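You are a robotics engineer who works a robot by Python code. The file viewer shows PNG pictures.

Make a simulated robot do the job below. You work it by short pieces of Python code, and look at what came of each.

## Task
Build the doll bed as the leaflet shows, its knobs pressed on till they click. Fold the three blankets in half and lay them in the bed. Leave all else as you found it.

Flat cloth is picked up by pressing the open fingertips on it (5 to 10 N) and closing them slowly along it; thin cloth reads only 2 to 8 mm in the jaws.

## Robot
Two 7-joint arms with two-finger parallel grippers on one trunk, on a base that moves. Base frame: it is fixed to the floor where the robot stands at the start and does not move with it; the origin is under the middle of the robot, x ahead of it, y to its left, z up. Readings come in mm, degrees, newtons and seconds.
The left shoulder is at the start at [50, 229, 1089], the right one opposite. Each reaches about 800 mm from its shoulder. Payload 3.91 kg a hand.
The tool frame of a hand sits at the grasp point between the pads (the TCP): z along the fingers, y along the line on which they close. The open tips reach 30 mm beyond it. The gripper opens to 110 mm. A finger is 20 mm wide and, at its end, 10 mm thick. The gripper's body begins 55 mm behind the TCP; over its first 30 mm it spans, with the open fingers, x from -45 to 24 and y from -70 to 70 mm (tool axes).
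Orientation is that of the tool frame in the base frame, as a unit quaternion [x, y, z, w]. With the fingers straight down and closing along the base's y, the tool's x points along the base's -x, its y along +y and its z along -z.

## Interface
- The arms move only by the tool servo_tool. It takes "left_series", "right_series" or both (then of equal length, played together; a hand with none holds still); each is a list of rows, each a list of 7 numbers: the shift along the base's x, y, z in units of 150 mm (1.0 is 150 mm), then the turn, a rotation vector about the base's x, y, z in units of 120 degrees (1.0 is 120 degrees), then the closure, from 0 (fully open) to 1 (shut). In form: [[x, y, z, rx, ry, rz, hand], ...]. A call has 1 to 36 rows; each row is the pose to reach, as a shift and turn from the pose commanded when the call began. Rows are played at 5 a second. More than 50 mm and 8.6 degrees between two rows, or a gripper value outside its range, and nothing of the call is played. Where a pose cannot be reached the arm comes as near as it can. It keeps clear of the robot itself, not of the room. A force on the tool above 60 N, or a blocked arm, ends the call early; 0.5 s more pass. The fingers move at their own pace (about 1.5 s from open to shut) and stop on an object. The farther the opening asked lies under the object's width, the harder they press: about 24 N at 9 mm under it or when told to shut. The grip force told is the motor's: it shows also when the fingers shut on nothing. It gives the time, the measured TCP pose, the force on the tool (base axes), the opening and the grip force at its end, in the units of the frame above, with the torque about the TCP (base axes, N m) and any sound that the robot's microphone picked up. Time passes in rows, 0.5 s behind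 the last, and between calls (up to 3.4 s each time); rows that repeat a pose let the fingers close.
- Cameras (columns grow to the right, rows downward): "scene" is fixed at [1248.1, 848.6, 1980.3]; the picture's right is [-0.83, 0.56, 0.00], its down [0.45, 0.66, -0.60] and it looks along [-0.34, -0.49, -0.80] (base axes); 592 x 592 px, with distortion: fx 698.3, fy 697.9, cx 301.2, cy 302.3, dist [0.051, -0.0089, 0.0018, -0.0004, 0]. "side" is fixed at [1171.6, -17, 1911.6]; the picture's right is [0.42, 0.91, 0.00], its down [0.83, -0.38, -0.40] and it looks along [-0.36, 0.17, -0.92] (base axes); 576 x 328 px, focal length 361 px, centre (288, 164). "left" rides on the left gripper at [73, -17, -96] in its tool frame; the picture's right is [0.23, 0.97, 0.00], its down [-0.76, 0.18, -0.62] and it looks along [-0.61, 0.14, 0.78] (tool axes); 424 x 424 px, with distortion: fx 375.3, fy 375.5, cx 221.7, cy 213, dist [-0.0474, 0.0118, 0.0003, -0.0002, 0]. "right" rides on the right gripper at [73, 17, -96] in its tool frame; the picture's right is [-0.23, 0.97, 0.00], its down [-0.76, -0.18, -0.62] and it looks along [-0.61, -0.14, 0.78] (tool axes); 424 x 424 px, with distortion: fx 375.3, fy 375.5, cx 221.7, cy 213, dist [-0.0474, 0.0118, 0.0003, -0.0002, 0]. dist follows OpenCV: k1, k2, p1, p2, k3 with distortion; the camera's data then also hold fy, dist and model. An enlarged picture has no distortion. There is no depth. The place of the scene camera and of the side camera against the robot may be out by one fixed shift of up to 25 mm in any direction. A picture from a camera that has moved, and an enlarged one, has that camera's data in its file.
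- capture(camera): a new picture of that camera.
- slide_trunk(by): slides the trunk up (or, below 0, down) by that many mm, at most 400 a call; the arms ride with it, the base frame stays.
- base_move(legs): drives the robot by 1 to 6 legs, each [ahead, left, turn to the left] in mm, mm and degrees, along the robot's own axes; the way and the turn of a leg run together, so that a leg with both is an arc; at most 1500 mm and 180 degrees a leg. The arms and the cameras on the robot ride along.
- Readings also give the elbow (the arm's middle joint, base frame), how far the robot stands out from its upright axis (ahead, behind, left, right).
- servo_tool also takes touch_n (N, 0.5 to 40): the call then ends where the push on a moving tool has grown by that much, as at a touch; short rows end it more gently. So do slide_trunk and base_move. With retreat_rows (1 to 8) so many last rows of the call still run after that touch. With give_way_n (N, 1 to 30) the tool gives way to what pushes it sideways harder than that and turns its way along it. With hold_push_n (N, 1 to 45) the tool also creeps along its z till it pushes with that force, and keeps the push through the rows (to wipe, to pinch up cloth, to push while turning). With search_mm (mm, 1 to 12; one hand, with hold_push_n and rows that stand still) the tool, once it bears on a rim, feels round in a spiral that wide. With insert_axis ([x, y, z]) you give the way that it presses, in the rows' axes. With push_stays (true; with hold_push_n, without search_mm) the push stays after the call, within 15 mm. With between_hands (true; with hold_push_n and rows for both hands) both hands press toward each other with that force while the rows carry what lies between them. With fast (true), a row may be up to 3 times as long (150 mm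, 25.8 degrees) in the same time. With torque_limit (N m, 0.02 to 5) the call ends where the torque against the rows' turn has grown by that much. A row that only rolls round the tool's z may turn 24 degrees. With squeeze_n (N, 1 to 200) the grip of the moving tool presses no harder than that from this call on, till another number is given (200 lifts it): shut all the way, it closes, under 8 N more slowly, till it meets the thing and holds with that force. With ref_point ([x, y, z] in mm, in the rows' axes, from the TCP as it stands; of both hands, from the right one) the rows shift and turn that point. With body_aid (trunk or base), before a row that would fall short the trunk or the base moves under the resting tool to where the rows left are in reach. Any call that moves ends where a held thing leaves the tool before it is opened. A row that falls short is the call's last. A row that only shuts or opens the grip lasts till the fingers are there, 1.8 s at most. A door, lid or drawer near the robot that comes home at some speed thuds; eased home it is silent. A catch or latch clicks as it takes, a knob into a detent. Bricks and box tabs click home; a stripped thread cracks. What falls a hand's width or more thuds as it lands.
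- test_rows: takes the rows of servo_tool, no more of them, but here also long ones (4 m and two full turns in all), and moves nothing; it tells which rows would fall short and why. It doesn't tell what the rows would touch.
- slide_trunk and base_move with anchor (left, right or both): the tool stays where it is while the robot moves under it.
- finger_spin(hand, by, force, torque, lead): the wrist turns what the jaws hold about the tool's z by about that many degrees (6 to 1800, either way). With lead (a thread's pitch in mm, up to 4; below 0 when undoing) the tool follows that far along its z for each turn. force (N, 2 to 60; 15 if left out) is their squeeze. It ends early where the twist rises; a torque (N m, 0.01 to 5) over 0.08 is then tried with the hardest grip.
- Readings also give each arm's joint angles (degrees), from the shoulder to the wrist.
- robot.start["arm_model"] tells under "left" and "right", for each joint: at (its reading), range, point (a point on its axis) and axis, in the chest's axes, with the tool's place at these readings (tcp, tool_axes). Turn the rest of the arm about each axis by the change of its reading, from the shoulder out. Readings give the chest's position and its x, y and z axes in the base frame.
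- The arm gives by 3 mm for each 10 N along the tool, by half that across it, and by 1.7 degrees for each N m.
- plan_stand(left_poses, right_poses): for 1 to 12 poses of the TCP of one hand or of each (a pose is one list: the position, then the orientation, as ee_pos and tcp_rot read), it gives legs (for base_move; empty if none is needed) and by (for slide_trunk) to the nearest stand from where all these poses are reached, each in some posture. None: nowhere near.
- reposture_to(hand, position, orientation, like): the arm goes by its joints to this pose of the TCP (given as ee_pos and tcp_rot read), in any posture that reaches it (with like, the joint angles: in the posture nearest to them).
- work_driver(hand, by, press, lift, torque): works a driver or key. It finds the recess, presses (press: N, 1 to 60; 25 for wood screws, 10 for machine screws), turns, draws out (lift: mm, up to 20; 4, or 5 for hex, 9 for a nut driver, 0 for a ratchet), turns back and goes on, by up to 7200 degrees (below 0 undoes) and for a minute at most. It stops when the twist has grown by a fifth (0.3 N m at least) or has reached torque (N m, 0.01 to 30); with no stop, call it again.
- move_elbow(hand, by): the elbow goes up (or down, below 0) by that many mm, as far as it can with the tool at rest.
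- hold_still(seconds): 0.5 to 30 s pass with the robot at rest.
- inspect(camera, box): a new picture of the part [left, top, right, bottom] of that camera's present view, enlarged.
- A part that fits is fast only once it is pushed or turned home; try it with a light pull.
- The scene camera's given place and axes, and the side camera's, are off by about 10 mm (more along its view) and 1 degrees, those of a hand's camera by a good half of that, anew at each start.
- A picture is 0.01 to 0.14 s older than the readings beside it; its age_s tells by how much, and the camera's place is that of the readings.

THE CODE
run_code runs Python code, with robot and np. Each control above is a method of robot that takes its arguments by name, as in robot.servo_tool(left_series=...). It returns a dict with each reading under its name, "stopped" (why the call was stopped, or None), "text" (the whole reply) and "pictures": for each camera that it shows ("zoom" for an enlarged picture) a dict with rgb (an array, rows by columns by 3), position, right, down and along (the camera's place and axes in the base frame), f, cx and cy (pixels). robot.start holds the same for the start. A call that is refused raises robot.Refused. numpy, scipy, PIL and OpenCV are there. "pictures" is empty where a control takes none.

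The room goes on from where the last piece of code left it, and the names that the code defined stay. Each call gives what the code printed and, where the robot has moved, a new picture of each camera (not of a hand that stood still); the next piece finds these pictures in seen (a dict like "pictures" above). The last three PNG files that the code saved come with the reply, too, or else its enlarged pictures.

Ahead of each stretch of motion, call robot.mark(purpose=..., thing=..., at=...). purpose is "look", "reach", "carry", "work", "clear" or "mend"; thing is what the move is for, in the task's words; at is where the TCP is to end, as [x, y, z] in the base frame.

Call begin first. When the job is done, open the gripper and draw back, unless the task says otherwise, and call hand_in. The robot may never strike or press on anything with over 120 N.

Request:
begin()

```text
The code runs in /workdir/runs/start0.
clock: 0.0
left_ee_pos: [386.2, 235.0, 1066.7]
left_tcp_rot: [-0.002, 1.0, -0.001, -0.004]
left_ft_force: [0.0, 0.0, 0.0]
left_wrist_torque: [0.0, 0.0, 0.0]
left_width: 109.9
left_grasp_force: 0.1
left_joint angles: [-28.3, 134.3, 44.8, 111.3, 128.5, -83.2, 46.5]
left_elbow: [170.0, 441.0, 1281.1]
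right_ee_pos: [483.1, -107.0, 1059.4]
right_tcp_rot: [0.003, 1.0, -0.001, 0.004]
right_ft_force: [0.0, 0.0, 0.0]
right_wrist_torque: [0.0, 0.0, 0.0]
right_width: 109.9
right_grasp_force: 0.0
right_joint angles: [113.9, 26.7, -95.0, 85.1, -69.7, 97.5, -120.8]
right_elbow: [312.0, -351.0, 1203.0]
trunk travel left (down, up): [-309.0, 194.0]
robot x, y, heading: [-0.5, -2.7, 0.1]
stands out: [530.0, 300.0, 510.0, 410.0]
chest position: [0.2, -0.1, 1088.8]
chest axes: [[1.0, 0.0, 0.0], [0.0, 1.0, 0.0], [0.0, 0.0, 1.0]]
at 0 s; pictures: scene, right, left, side
```

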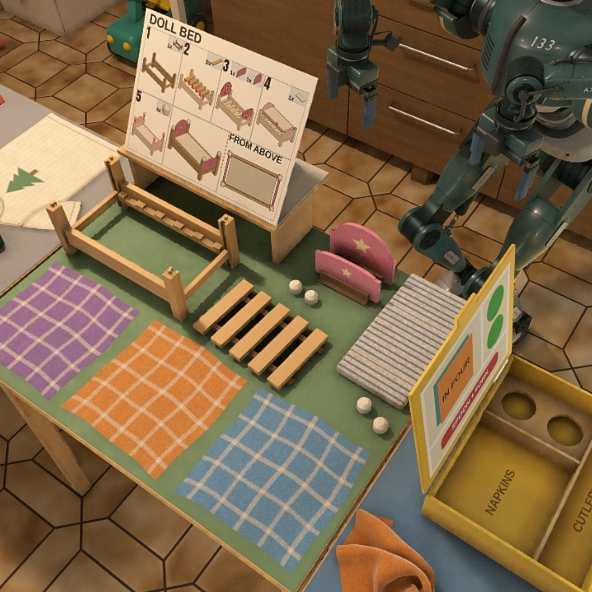

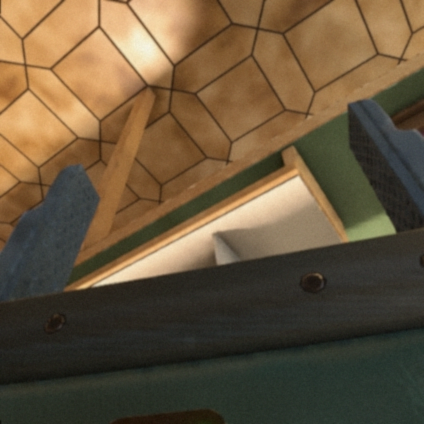

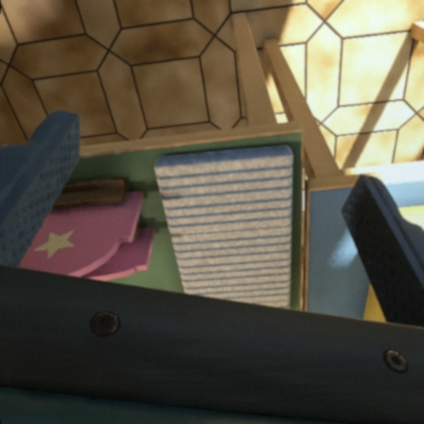

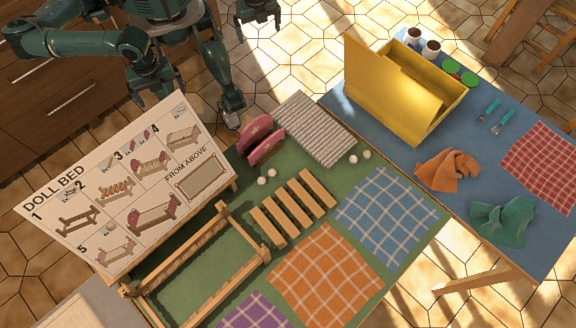

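```python
from PIL import Image
import cv2, json
print(robot.start.keys())
def save(p,name):
    Image.fromarray(p['rgb']).save(name)
r=robot.inspect(camera='scene', box=[120,0,330,230])
print(r['text']); z=r['pictures']['zoom']; print({k:v for k,v in z.items() if k!='rgb'}, z['rgb'].shape)
save(z,'a.png')
r=robot.inspect(camera='side', box=[10,80,250,290]); save(r['pictures']['zoom'],'b.png')
r=robot.inspect(camera='scene', box=[30,140,260,340]); save(r['pictures']['zoom'],'c.png')
```

```text
dict_keys(['stopped', 'text', 'clock', 'left_ee_pos', 'left_tcp_rot', 'left_ft_force', 'left_wrist_torque', 'left_width', 'left_grasp_force', 'left_joint angles', 'left_elbow', 'right_ee_pos', 'right_tcp_rot', 'right_ft_force', 'right_wrist_torque', 'right_width', 'right_grasp_force', 'right_joint angles', 'right_elbow', 'trunk travel left (down, up)', 'robot x, y, heading', 'stands out', 'chest position', 'chest axes', 'pictures', 'arm_model'])
2.59 times; it has an f, cx and cy of its own
{'position': array([1248.1,  848.6, 1980.3]), 'right': array([-0.8253,  0.5646,  0.    ]), 'down': array([ 0.4536,  0.6631, -0.5954]), 'along': array([-0.3362, -0.4914, -0.8034]), 'f': 1811.5, 'cx': 492.6, 'cy': 779.1, 'age_s': 0.105} (592, 592, 3)
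at 0 s; pictures: a.png, b.png, c.png
```

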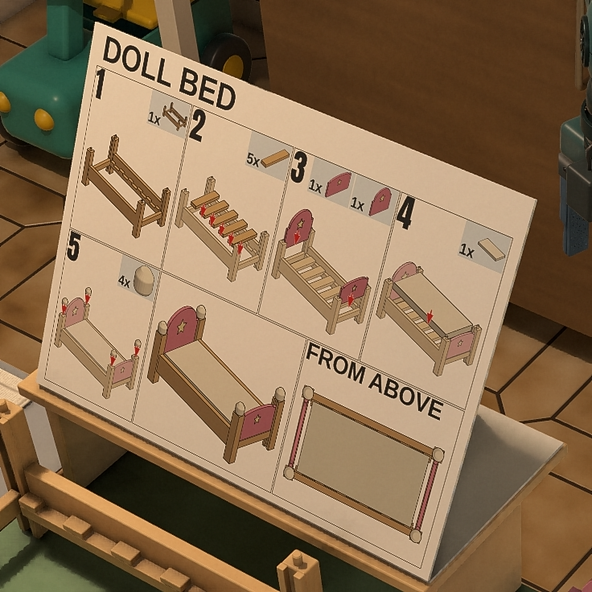

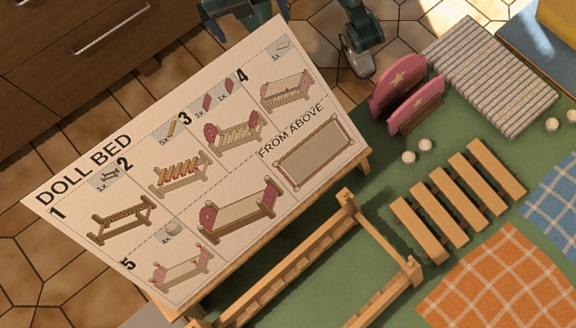

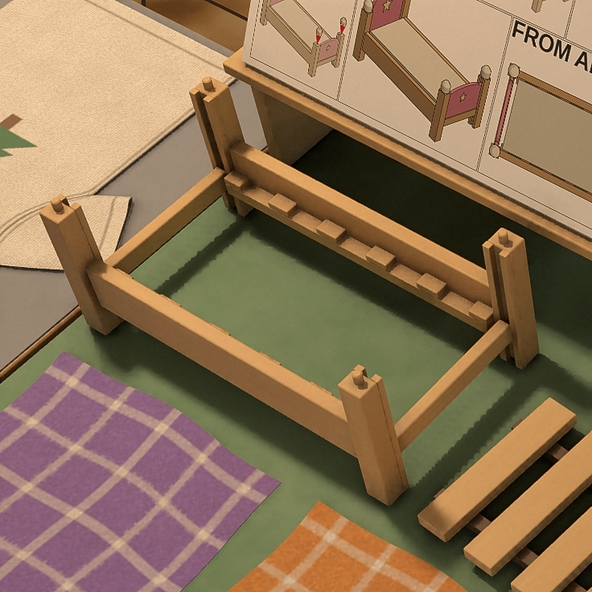

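```python
def zoom(cam,box,name,scale=1):
    r=robot.inspect(camera=cam, box=box); z=r['pictures']['zoom']
    im=Image.fromarray(z['rgb'])
    if scale!=1: im=im.resize((int(im.width*scale),int(im.height*scale)),Image.LANCZOS)
    im.save(name); return z
zoom('scene',[130,25,230,125],'a.png',1.6)
zoom('scene',[205,50,305,150],'b.png',1.6)
zoom('scene',[125,90,225,190],'c.png',1.6)
```

```text
at 0 s; pictures: a.png, b.png, c.png
```

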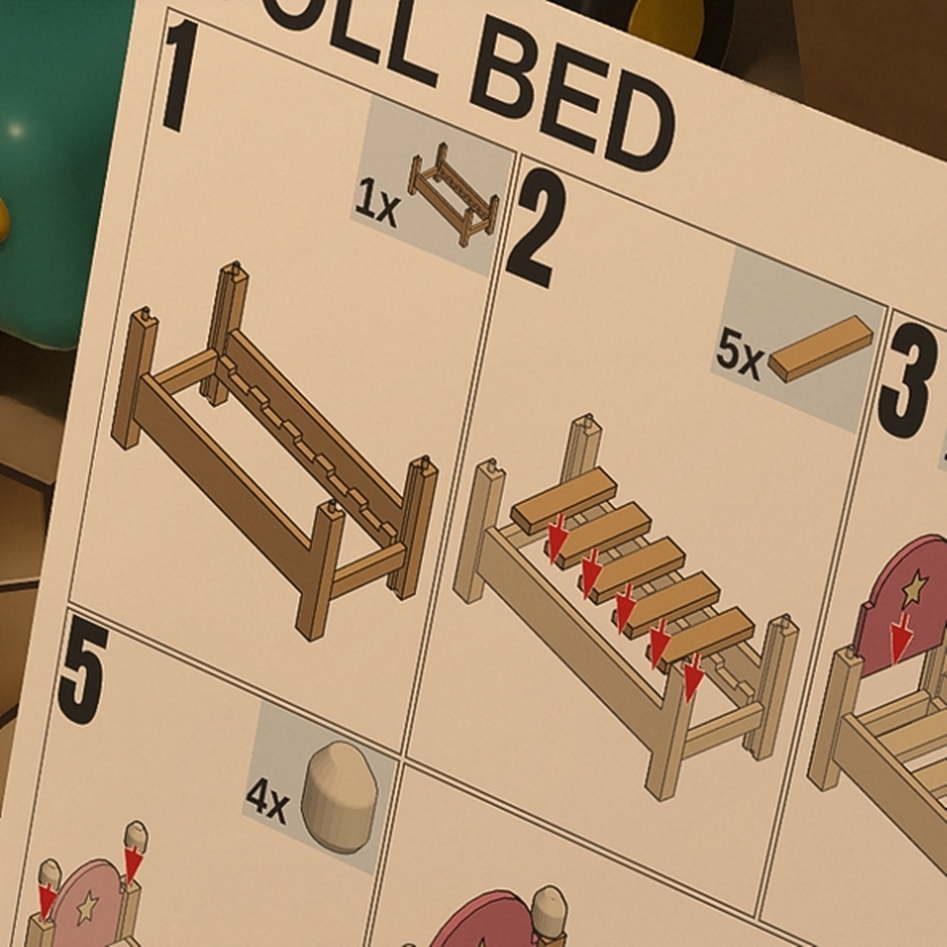

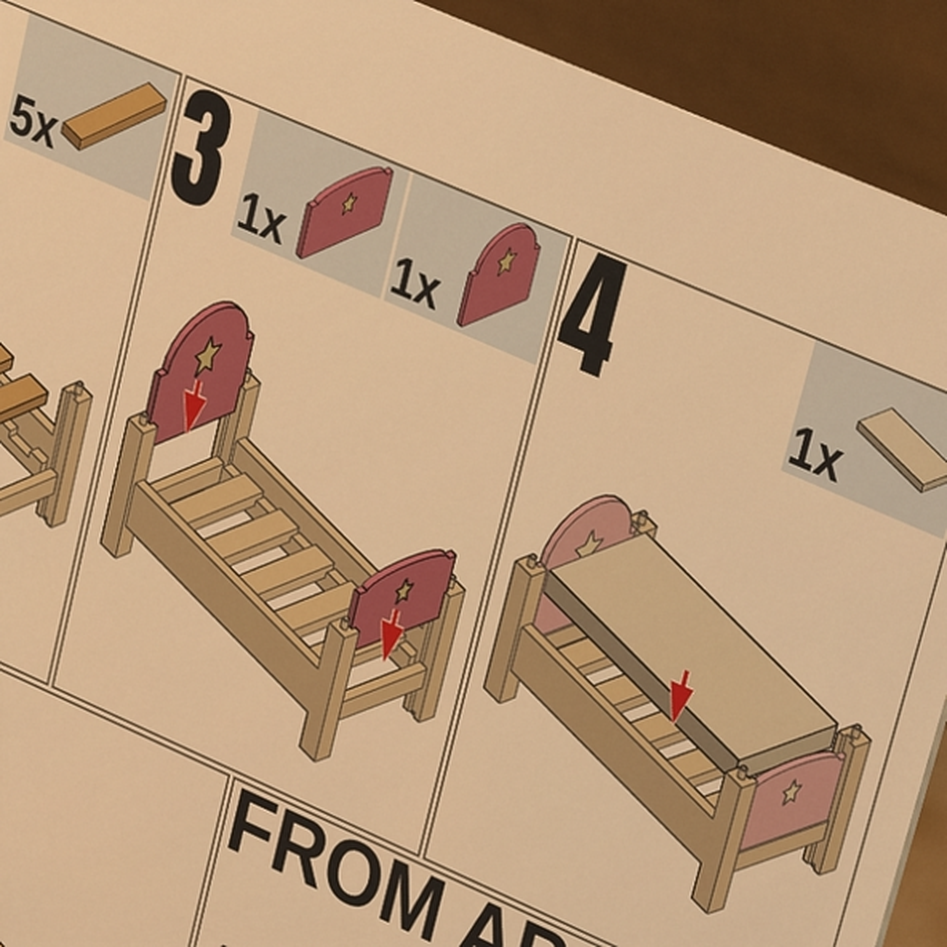

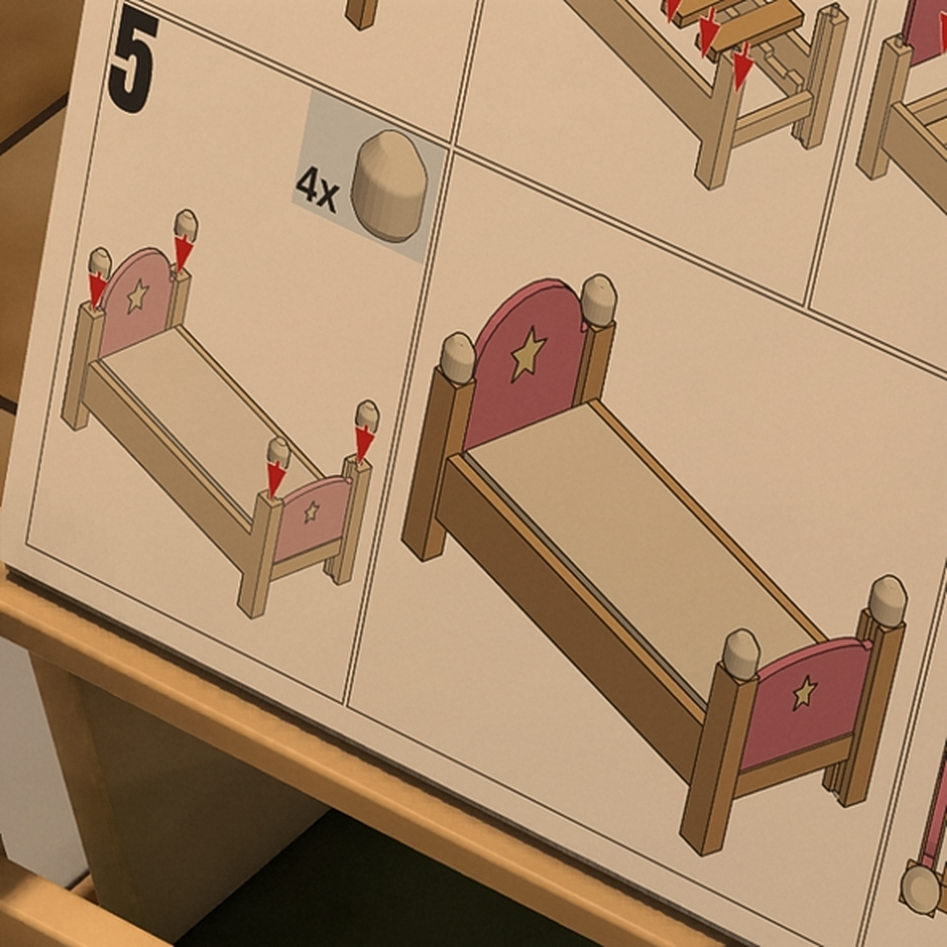

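```python
zoom('scene',[280,210,410,340],'a.png',1.6)
zoom('scene',[185,260,335,410],'b.png',1.6)
zoom('scene',[325,270,485,440],'c.png',1.6)
```

```text
at 0 s; pictures: a.png, b.png, c.png
```

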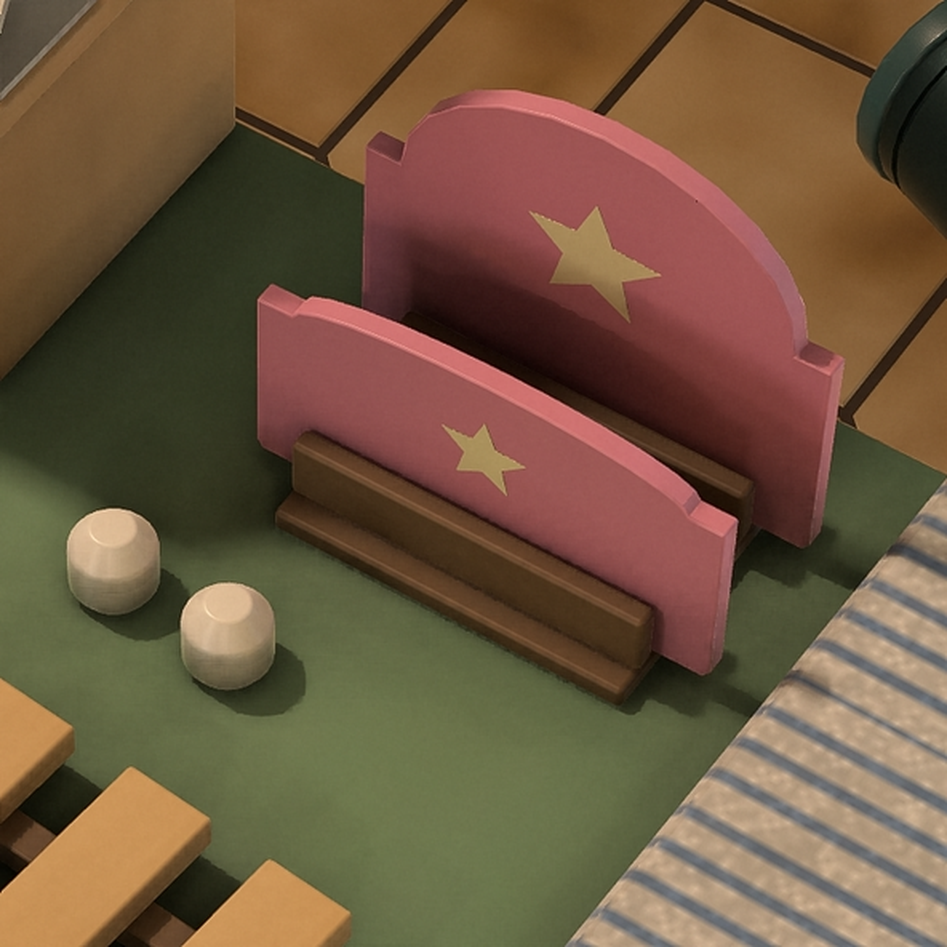

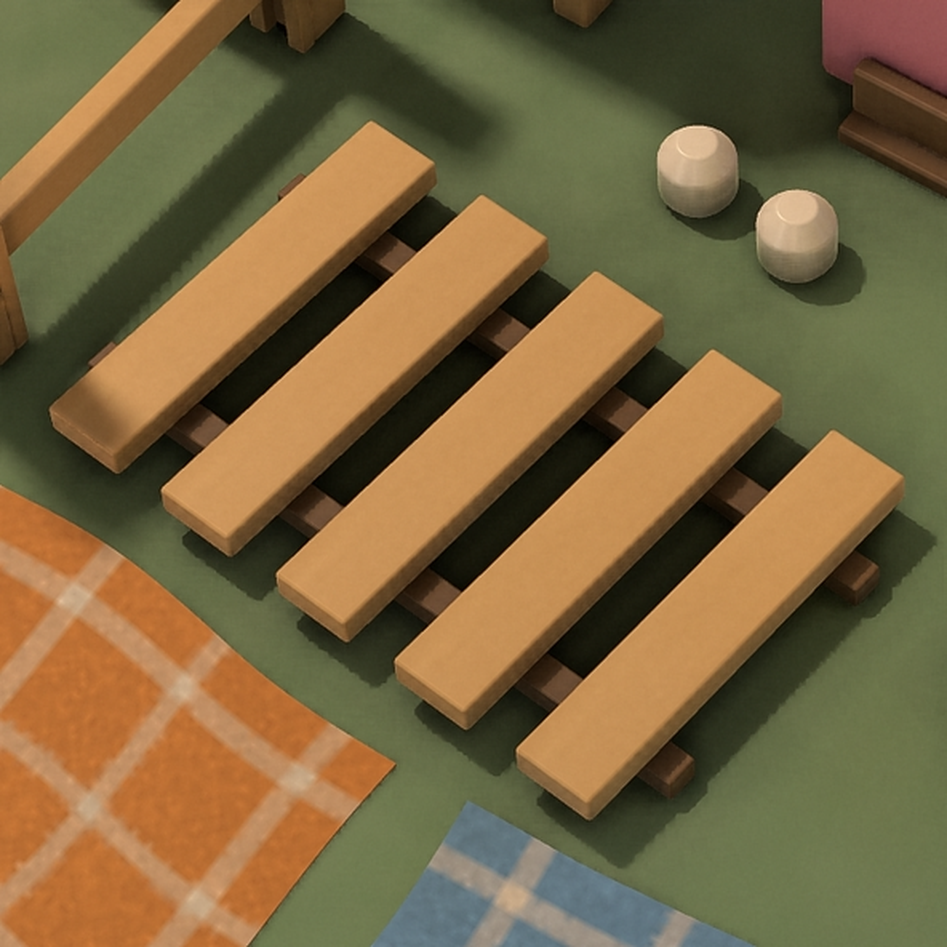

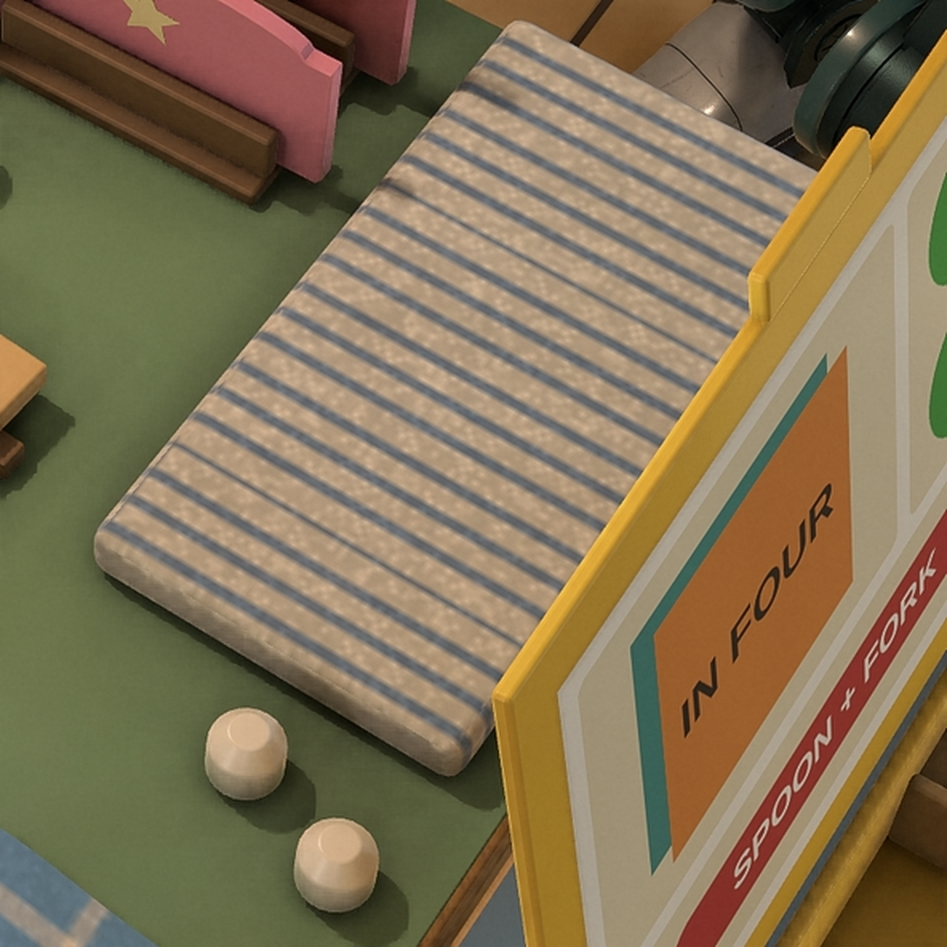

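```python
from PIL import ImageDraw
from scipy.spatial.transform import Rotation as Rot
def ray(p,u,v):
    if 'dist' in p and p.get('dist') is not None and np.any(np.array(p['dist'])!=0):
        K=np.array([[p['f'],0,p['cx']],[0,p.get('fy',p['f']),p['cy']],[0,0,1]])
        xy=cv2.undistortPoints(np.array([[[u,v]]],float),K,np.array(p['dist'],float))[0,0]
    else:
        xy=[(u-p['cx'])/p['f'],(v-p['cy'])/p.get('fy',p['f'])]
    d=np.array(p['right'])*xy[0]+np.array(p['down'])*xy[1]+np.array(p['along'])
    return np.array(p['position'],float), d/np.linalg.norm(d)
def onz(p,u,v,z):
    o,d=ray(p,u,v); return o+d*(z-o[2])/d[2]
def proj(p,X):
    X=np.atleast_2d(np.array(X,float))-np.array(p['position'])
    c=np.stack([X@np.array(p['right']),X@np.array(p['down']),X@np.array(p['along'])],1)
    K=np.array([[p['f'],0,p['cx']],[0,p.get('fy',p['f']),p['cy']],[0,0,1]])
    d=np.array(p['dist'],float) if p.get('dist') is not None else np.zeros(5)
    return cv2.projectPoints(c,np.zeros(3),np.zeros(3),K,d)[0][:,0]
def tri(*rays):
    A=np.zeros((3,3));b=np.zeros(3)
    for o,d in rays:
        M=np.eye(3)-np.outer(d,d);A+=M;b+=M@o
    X=np.linalg.solve(A,b)
    return X,[round(float(np.linalg.norm(np.cross(X-o,d))),1) for o,d in rays]
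def zoom(cam,box,name,scale=1.6):
    r=robot.inspect(camera=cam, box=box); z=dict(r['pictures']['zoom'])
    im=Image.fromarray(z['rgb'])
    if scale!=1:
        im=im.resize((int(round(im.width*scale)),int(round(im.height*scale))),Image.LANCZOS)
        sx=im.width/z['rgb'].shape[1]
        z['f']*=sx; z['cx']=(z['cx']+.5)*sx-.5; z['cy']=(z['cy']+.5)*sx-.5; z['rgb']=np.array(im)
        if 'fy' in z: z['fy']*=sx
    if name: im.save(name)
    return z
np.set_printoptions(precision=1,suppress=True,linewidth=150)
for k,p in robot.start['pictures'].items():
    with np.printoptions(precision=4): print(k,{a:b for a,b in p.items() if a!='rgb'})
print(robot.start['arm_model'])
S1=zoom('side',[110,190,290,328],'a.png',2)
C1=zoom('scene',[35,140,255,340],'b.png',2)
S2=zoom('side',[220,80,400,260],'c.png',2.5)
print(S1['rgb'].shape,S2['rgb'].shape)
```

```text
scene {'position': array([1248.1,  848.6, 1980.3]), 'right': array([-0.8253,  0.5646,  0.    ]), 'down': array([ 0.4536,  0.6631, -0.5954]), 'along': array([-0.3362, -0.4914, -0.8034]), 'f': 698.3, 'cx': 301.2, 'cy': 302.3, 'fy': 697.9, 'dist': array([ 0.051 , -0.0089,  0.0018, -0.0004,  0.    ]), 'model': 'radial', 'age_s': 0.105}
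right {'position': array([ 408.9,  -89.4, 1155.7]), 'right': array([ 0.2336,  0.9724, -0.0011]), 'down': array([ 0.7558, -0.1808,  0.6293]), 'along': array([ 0.6118, -0.1477, -0.7772]), 'f': 375.3, 'cx': 221.7, 'cy': 213.0, 'fy': 375.5, 'dist': array([-0.0474,  0.0118,  0.0003, -0.0002,  0.    ]), 'model': 'radial', 'age_s': 0.027}
left {'position': array([ 314.4,  219.1, 1162.6]), 'right': array([-0.2312,  0.973 ,  0.0002]), 'down': array([0.7669, 0.1821, 0.6155]), 'along': array([ 0.5988,  0.1424, -0.7882]), 'f': 375.3, 'cx': 221.7, 'cy': 213.0, 'fy': 375.5, 'dist': array([-0.0474,  0.0118,  0.0003, -0.0002,  0.    ]), 'model': 'radial', 'age_s': 0.021}
side {'position': array([1171.6,  -17. , 1911.6]), 'right': array([0.4159, 0.9094, 0.    ]), 'down': array([ 0.8331, -0.381 , -0.401 ]), 'along': array([-0.3647,  0.1668, -0.9161]), 'f': 360.8, 'cx': 288.0, 'cy': 164.0, 'age_s': 0.097}
{'left': {'at': [-28.3, 134.32, 44.77, 111.26, 128.5, -83.24, 46.51], 'range': [[-66.0, 170.0], [-23.0, 147.0], [-147.0, 147.0], [2.0, 144.0], [-164.0, 164.0], [-115.0, 115.0], [-172.0, 172.0]], 'point': [[50.0, 164.6, 0.0], [50.0, 229.0, 0.0], [80.8, 295.5, 57.2], [170.0, 440.9, 192.9], [248.2, 381.8, 193.3], [387.9, 235.3, 168.1], [387.4, 235.3, 113.1]], 'axis': [[0.0, -1.0, 0.0], [0.8805, 0.0, -0.4741], [-0.3312, -0.7154, -0.6152], [0.3793, 0.4961, -0.7811], [-0.6851, 0.718, 0.1233], [-0.7228, -0.691, 0.0071], [0.009, 0.0009, 1.0]], 'slides': [False, False, False, False, False, False, False], 'tcp': [386.2, 235.1, -21.9], 'tool_axes': [[-1.0, -0.0039, 0.009], [-0.0039, 1.0, -0.0009], [-0.009, -0.0009, -1.0]]}, 'right': {'at': [113.88, 26.7, -94.98, 85.09, -69.68, 97.47, -120.82], 'range': [[-66.0, 170.0], [-23.0, 147.0], [-147.0, 147.0], [2.0, 144.0], [-164.0, 164.0], [-115.0, 115.0],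 [-172.0, 172.0]], 'point': [[50.0, -164.6, 0.0], [50.0, -229.0, 0.0], [126.0, -270.8, 33.6], [312.1, -350.5, 114.1], [376.9, -279.5, 133.9], [481.5, -106.5, 160.9], [481.9, -106.6, 105.9]], 'axis': [[0.0, -1.0, 0.0], [0.4048, 0.0, -0.9144], [0.8169, -0.4494, 0.3616], [-0.3676, 0.0775, 0.9267], [0.5127, 0.8483, 0.1325], [-0.8552, 0.5182, -0.0079], [0.008, -0.0019, -1.0]], 'slides': [False, False, False, False, False, False, False], 'tcp': [483.0, -106.9, -29.1], 'tool_axes': [[-0.9999, 0.0068, -0.0081], [0.0068, 1.0, -0.0018], [0.008, -0.0019, -1.0]]}}
(656, 1152, 3) (820, 1440, 3)
at 0 s; pictures: a.png, b.png, c.png
```

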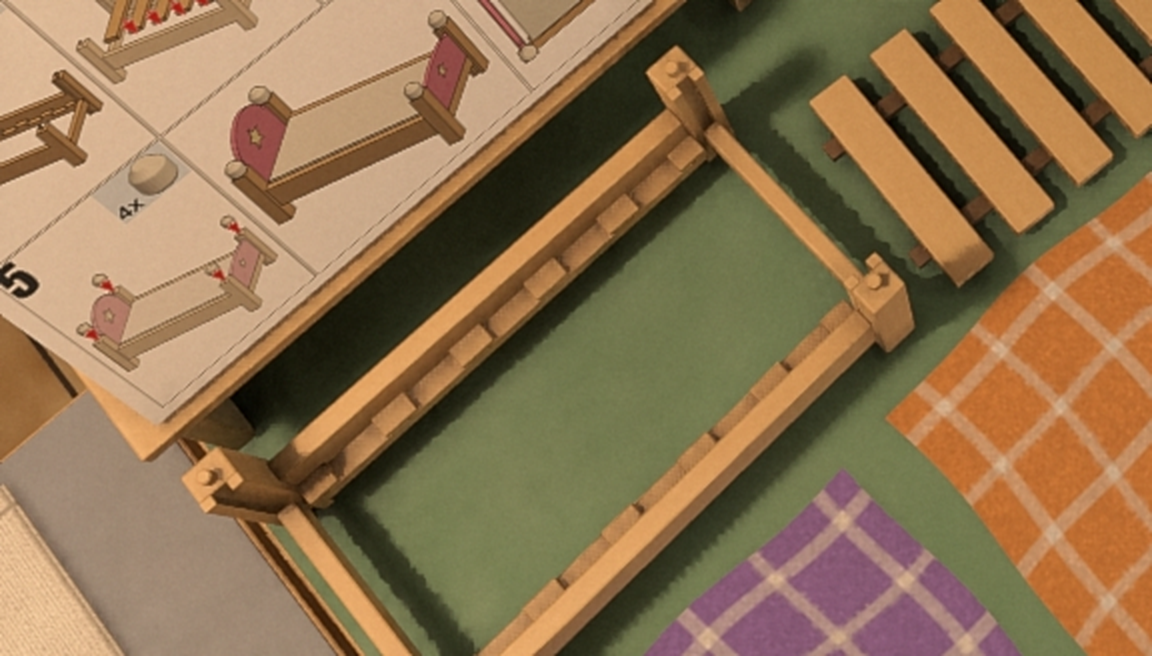

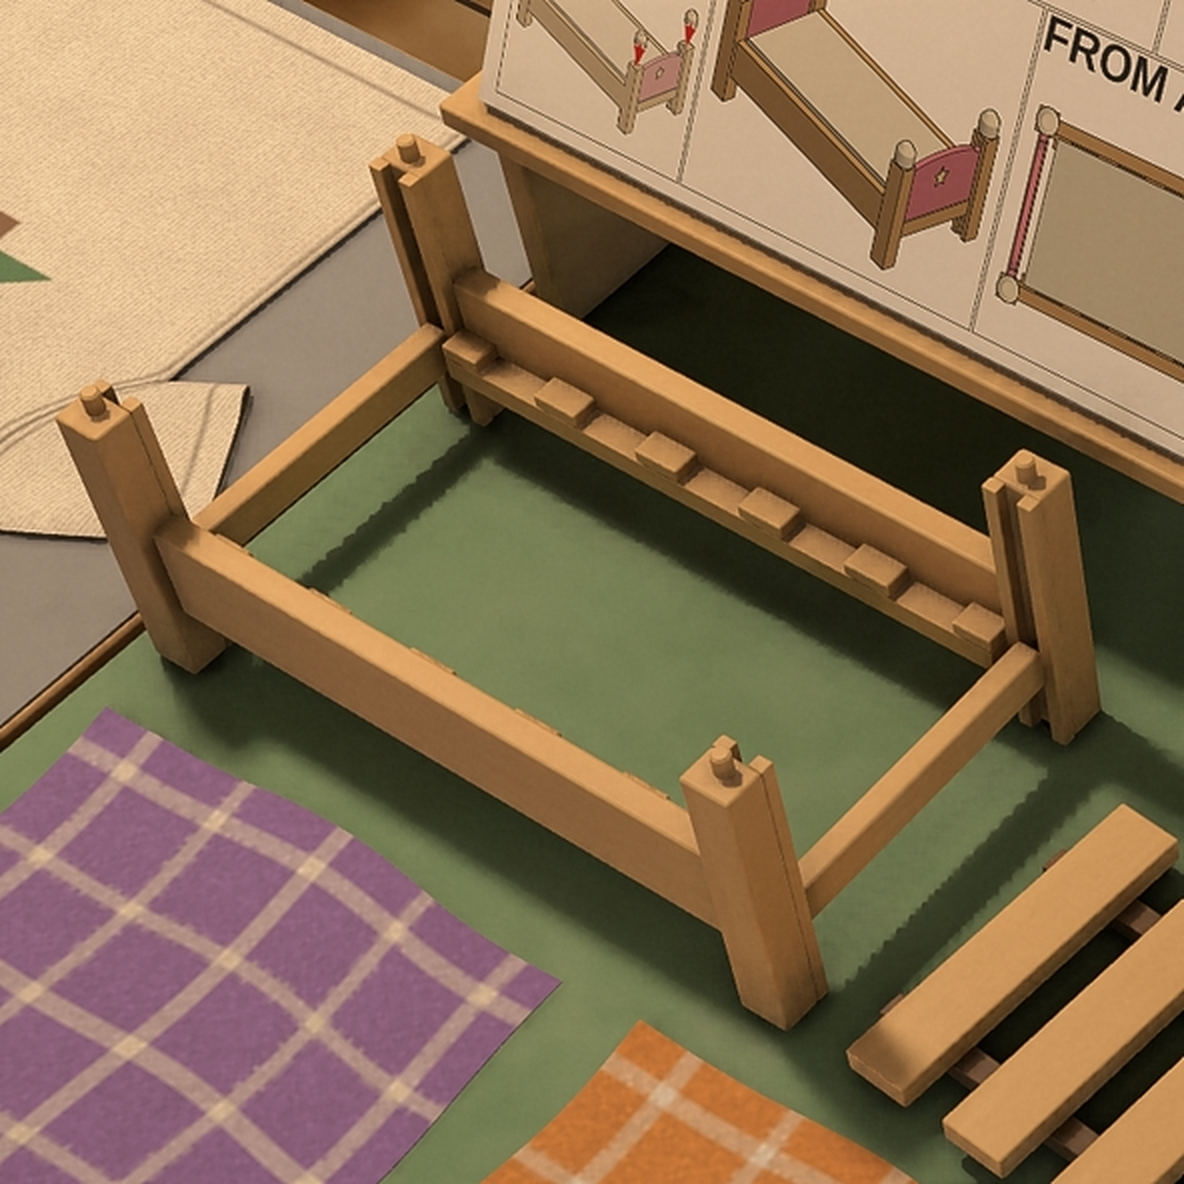

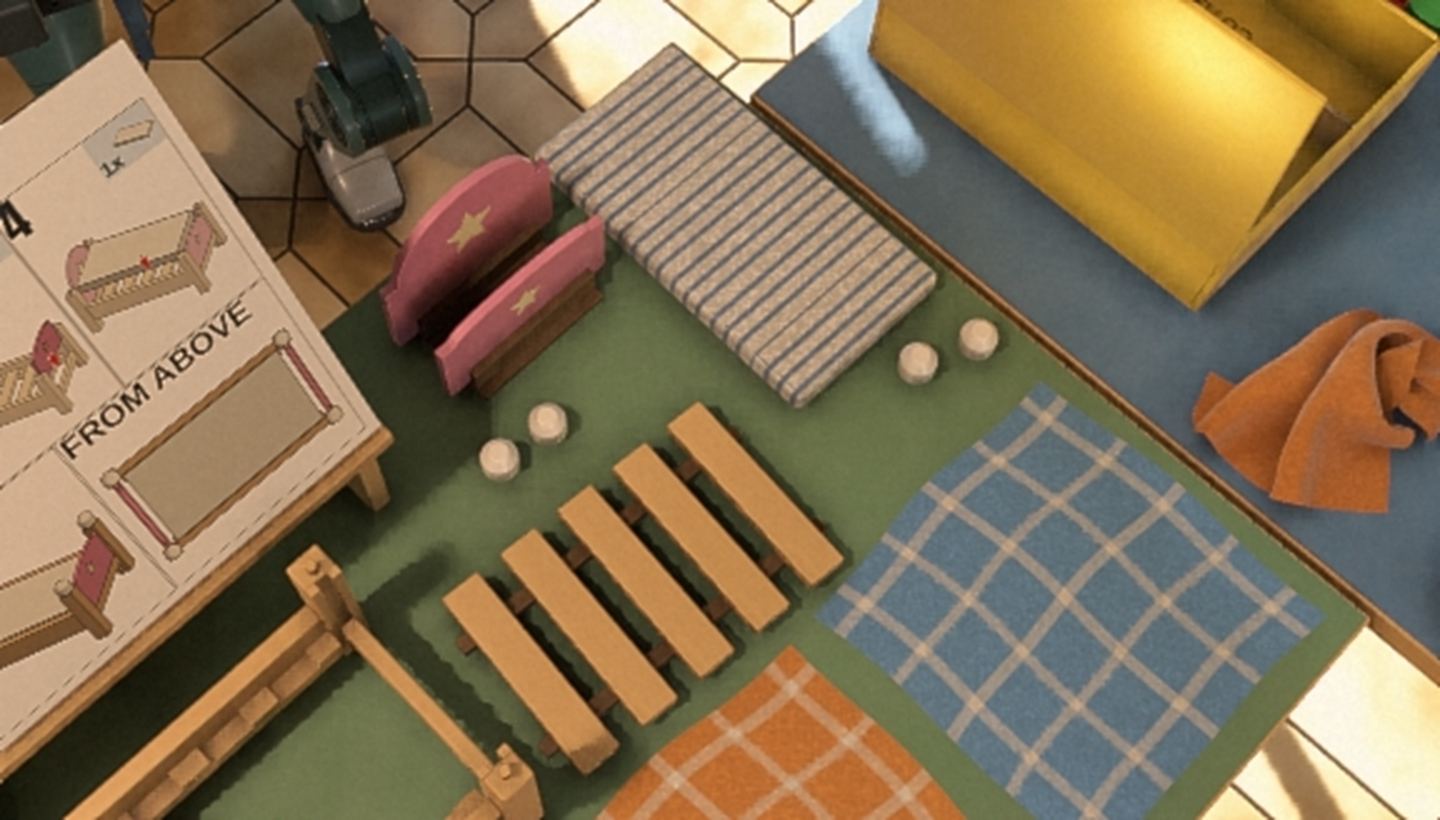

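```python
for n,a,b in [('A',(407,141),(206,477)),('C',(1026,461),(676,68)),('D',(722,755),(876,280)),('purple c',(560,985),(843,470)),('orange c',(641,1020),(887,417)),('slat1 c',(1123,804),(809,101)),('slat1 d',(847,1052),(958,283))]:
    print(n,tri(ray(C1,*a),ray(S1,*b)))
C2=zoom('scene',[170,200,420,450],'a.png',2.2)
C3=zoom('scene',[0,250,380,592],'b.png',2.2)
C4=zoom('scene',[100,0,400,300],'c.png',2)
```

```text
A (array([ 922.3, -380.9,  912.8]), [0.8, 0.8])
C (array([813.8, -62.6, 931.6]), [1.5, 1.5])
D (array([976.7,  -3. , 928.1]), [2.4, 2.4])
purple c (array([1044.3,  -66. ,  766.8]), [4.2, 4.2])
orange c (array([1027.1,  -28. ,  773.5]), [4.2, 4.2])
slat1 c (array([823.1,   4.4, 798.1]), [2.4, 2.4])
slat1 d (array([973.2,  46.2, 796.4]), [3.8, 3.8])
at 0 s; pictures: a.png, b.png, c.png
```

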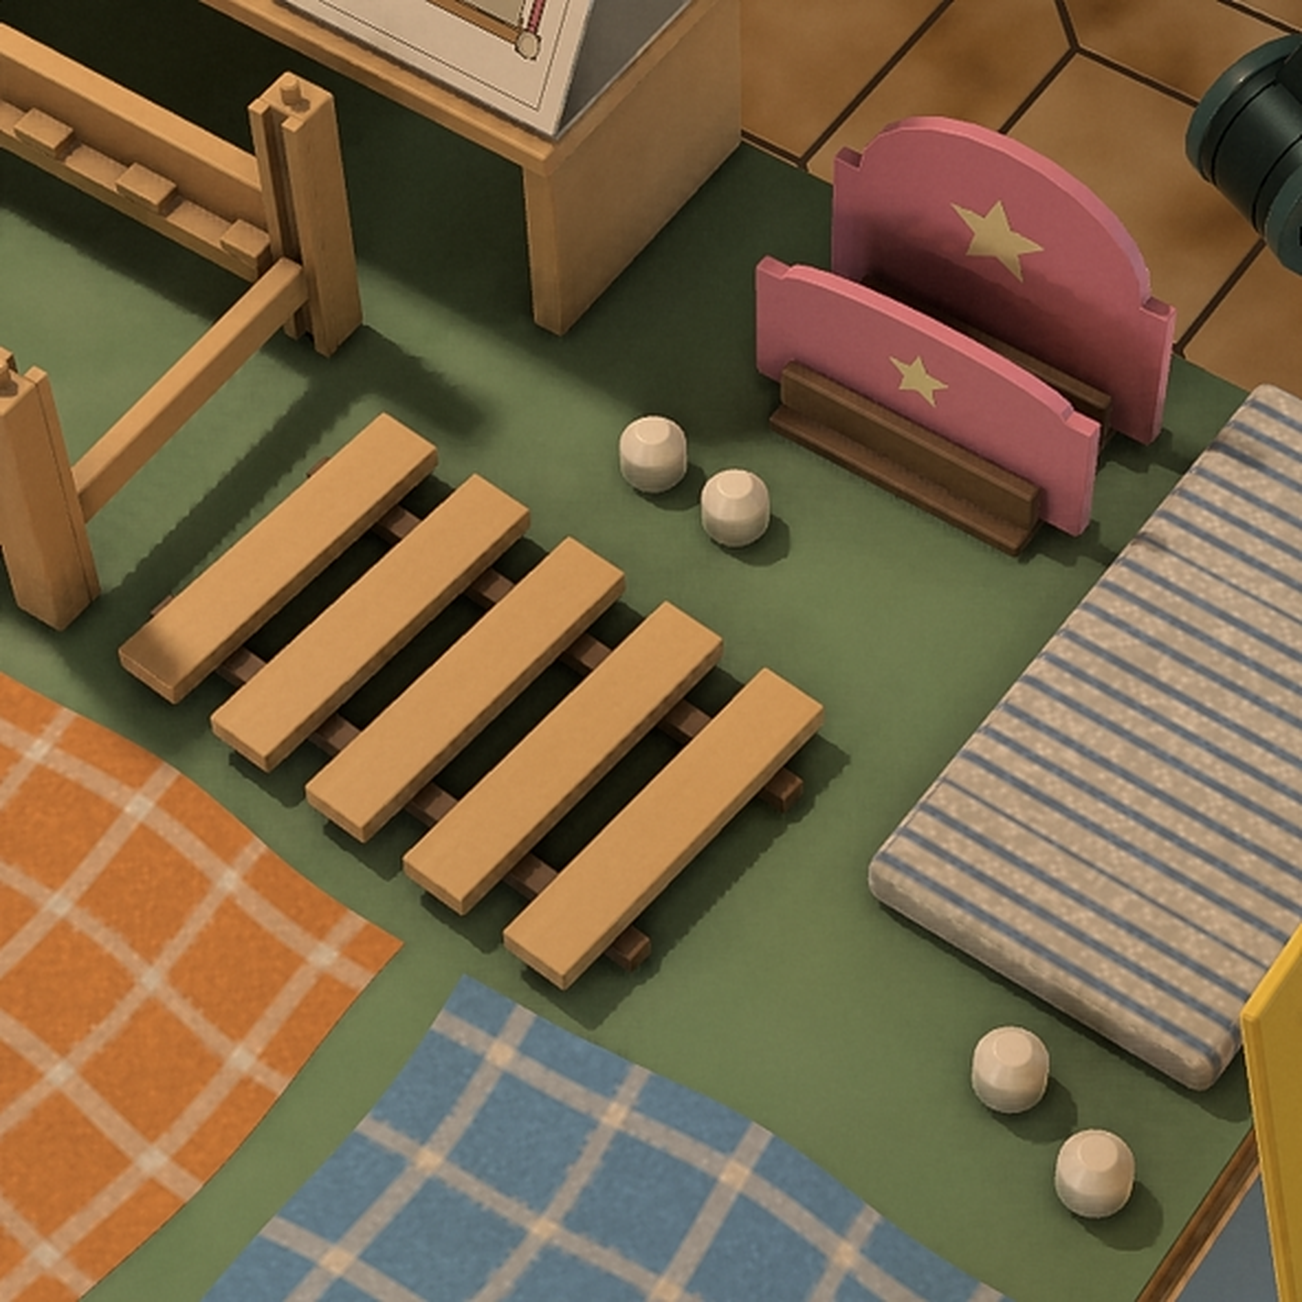

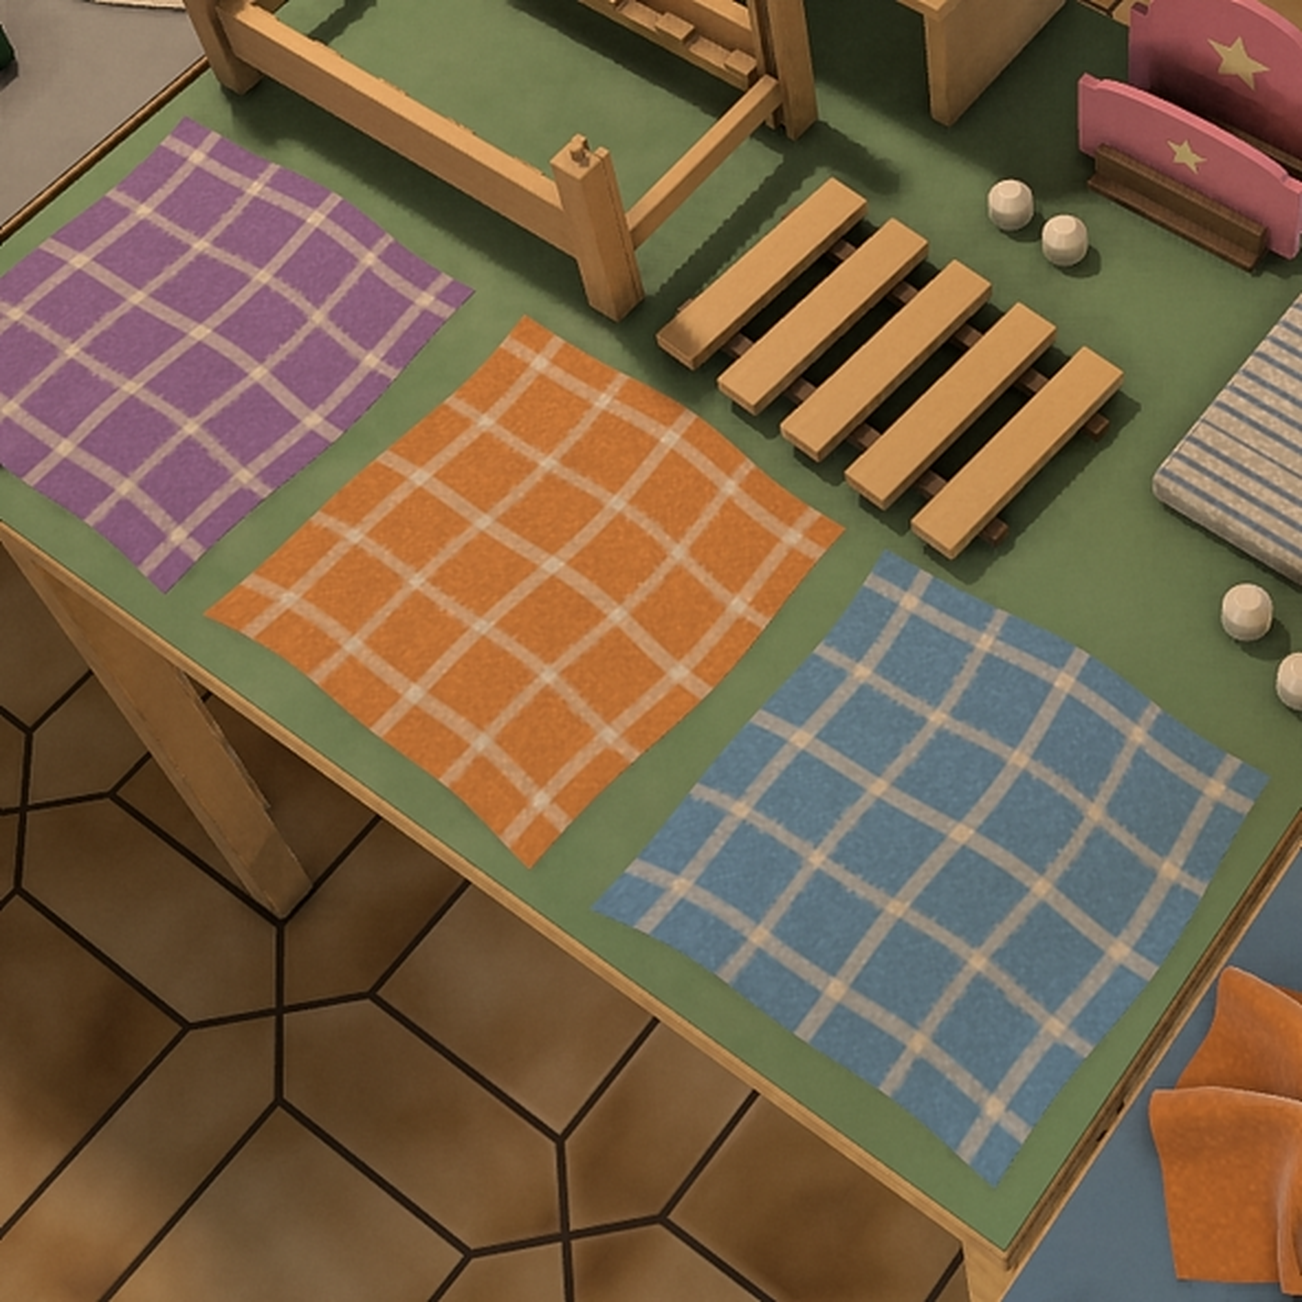

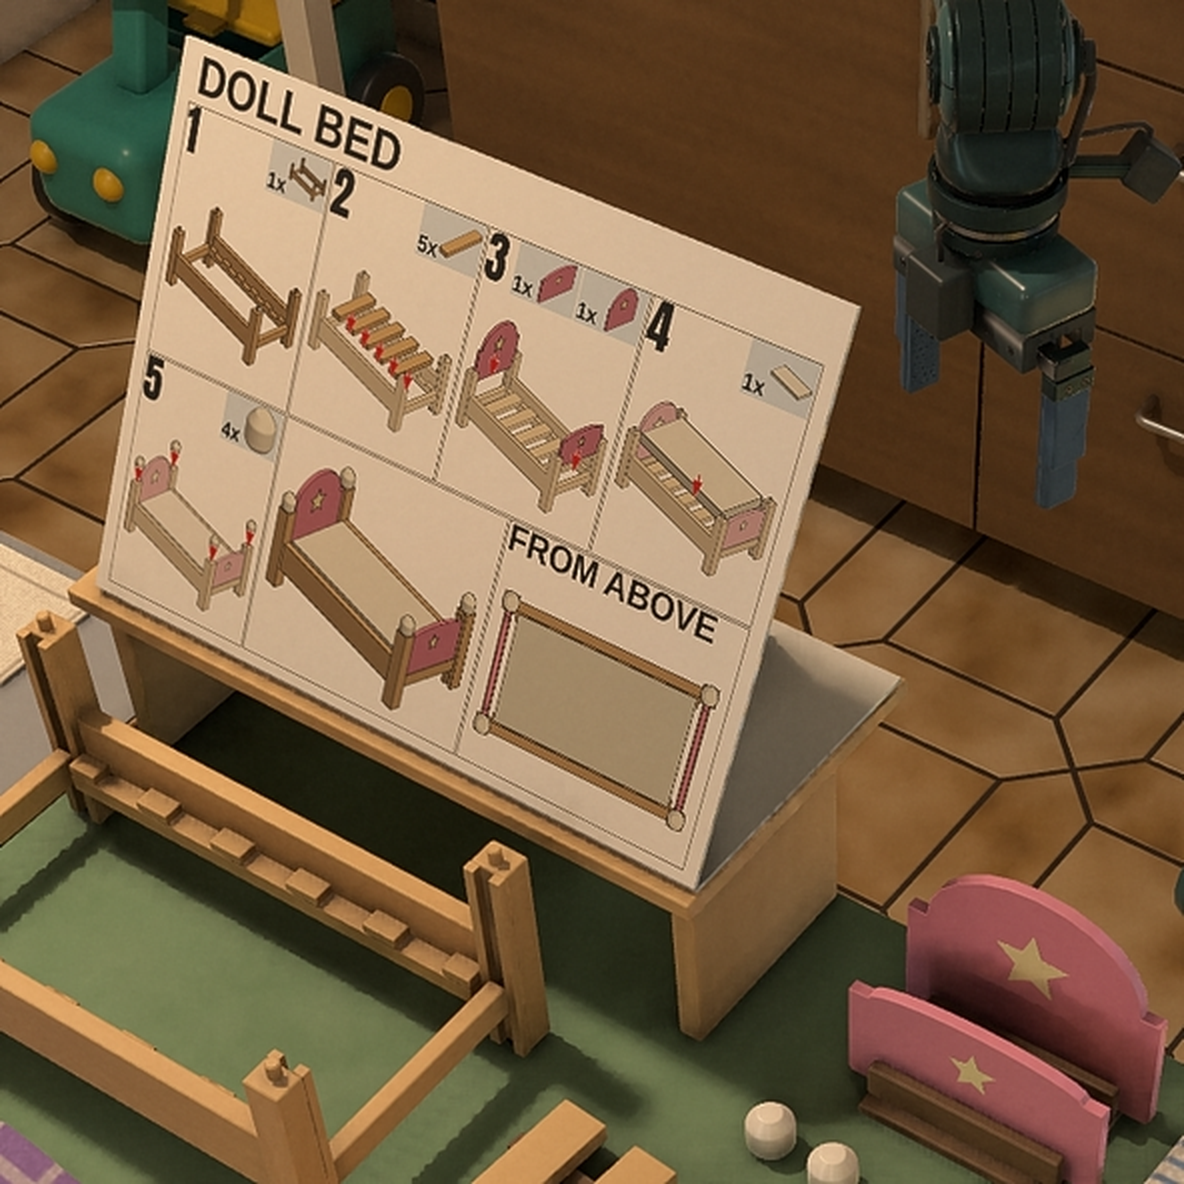

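```python
def ortho(p,z,x0,x1,y0,y1,res,grid=100):
    # image: up=+x, left=+y
    xs=np.arange(x1,x0,-res); ys=np.arange(y1,y0,-res)
    X,Y=np.meshgrid(xs,ys,indexing='ij')
    P=np.stack([X.ravel(),Y.ravel(),np.full(X.size,z)],1)
    Q=P-np.array(p['position'])
    c=np.stack([Q@np.array(p['right']),Q@np.array(p['down']),Q@np.array(p['along'])],1)
    x=c[:,0]/c[:,2];y=c[:,1]/c[:,2]
    bad=(c[:,2]<=0)|(x*x+y*y>1.5)
    if p.get('dist') is not None:
        k1,k2,p1,p2,k3=p['dist'];r2=x*x+y*y;f=1+k1*r2+k2*r2*r2
        x,y=x*f+2*p1*x*y+p2*(r2+2*x*x),y*f+p1*(r2+2*y*y)+2*p2*x*y
    u=x*p['f']+p['cx'];v=y*p.get('fy',p['f'])+p['cy'];u[bad]=-10
    im=cv2.remap(p['rgb'],u.reshape(X.shape).astype('f4'),v.reshape(X.shape).astype('f4'),cv2.INTER_CUBIC)
    im=Image.fromarray(im);d=ImageDraw.Draw(im,'RGBA')
    if grid:
      for gx in np.arange(np.ceil(x0/grid)*grid,x1,grid):
        r=(x1-gx)/res;d.line([(0,r),(im.width,r)],fill=(0,255,255,90));d.text((2,r),str(int(gx)),fill=(255,255,0))
      for gy in np.arange(np.ceil(y0/grid)*grid,y1,grid):
        r=(y1-gy)/res;d.line([(r,0),(r,im.height)],fill=(0,255,255,90));d.text((r+2,2),str(int(gy)),fill=(255,255,0))
    return im
P0=robot.start['pictures']
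ortho(P0['scene'],770,200,1600,-900,1300,1.8).save('a.png')
ortho(P0['side'],770,200,1600,-900,1800,2).save('b.png')
Image.fromarray(P0['side']['rgb']).resize((1440,820),Image.LANCZOS).save('c.png')
```

```text
at 0 s; pictures: a.png, b.png, c.png
```

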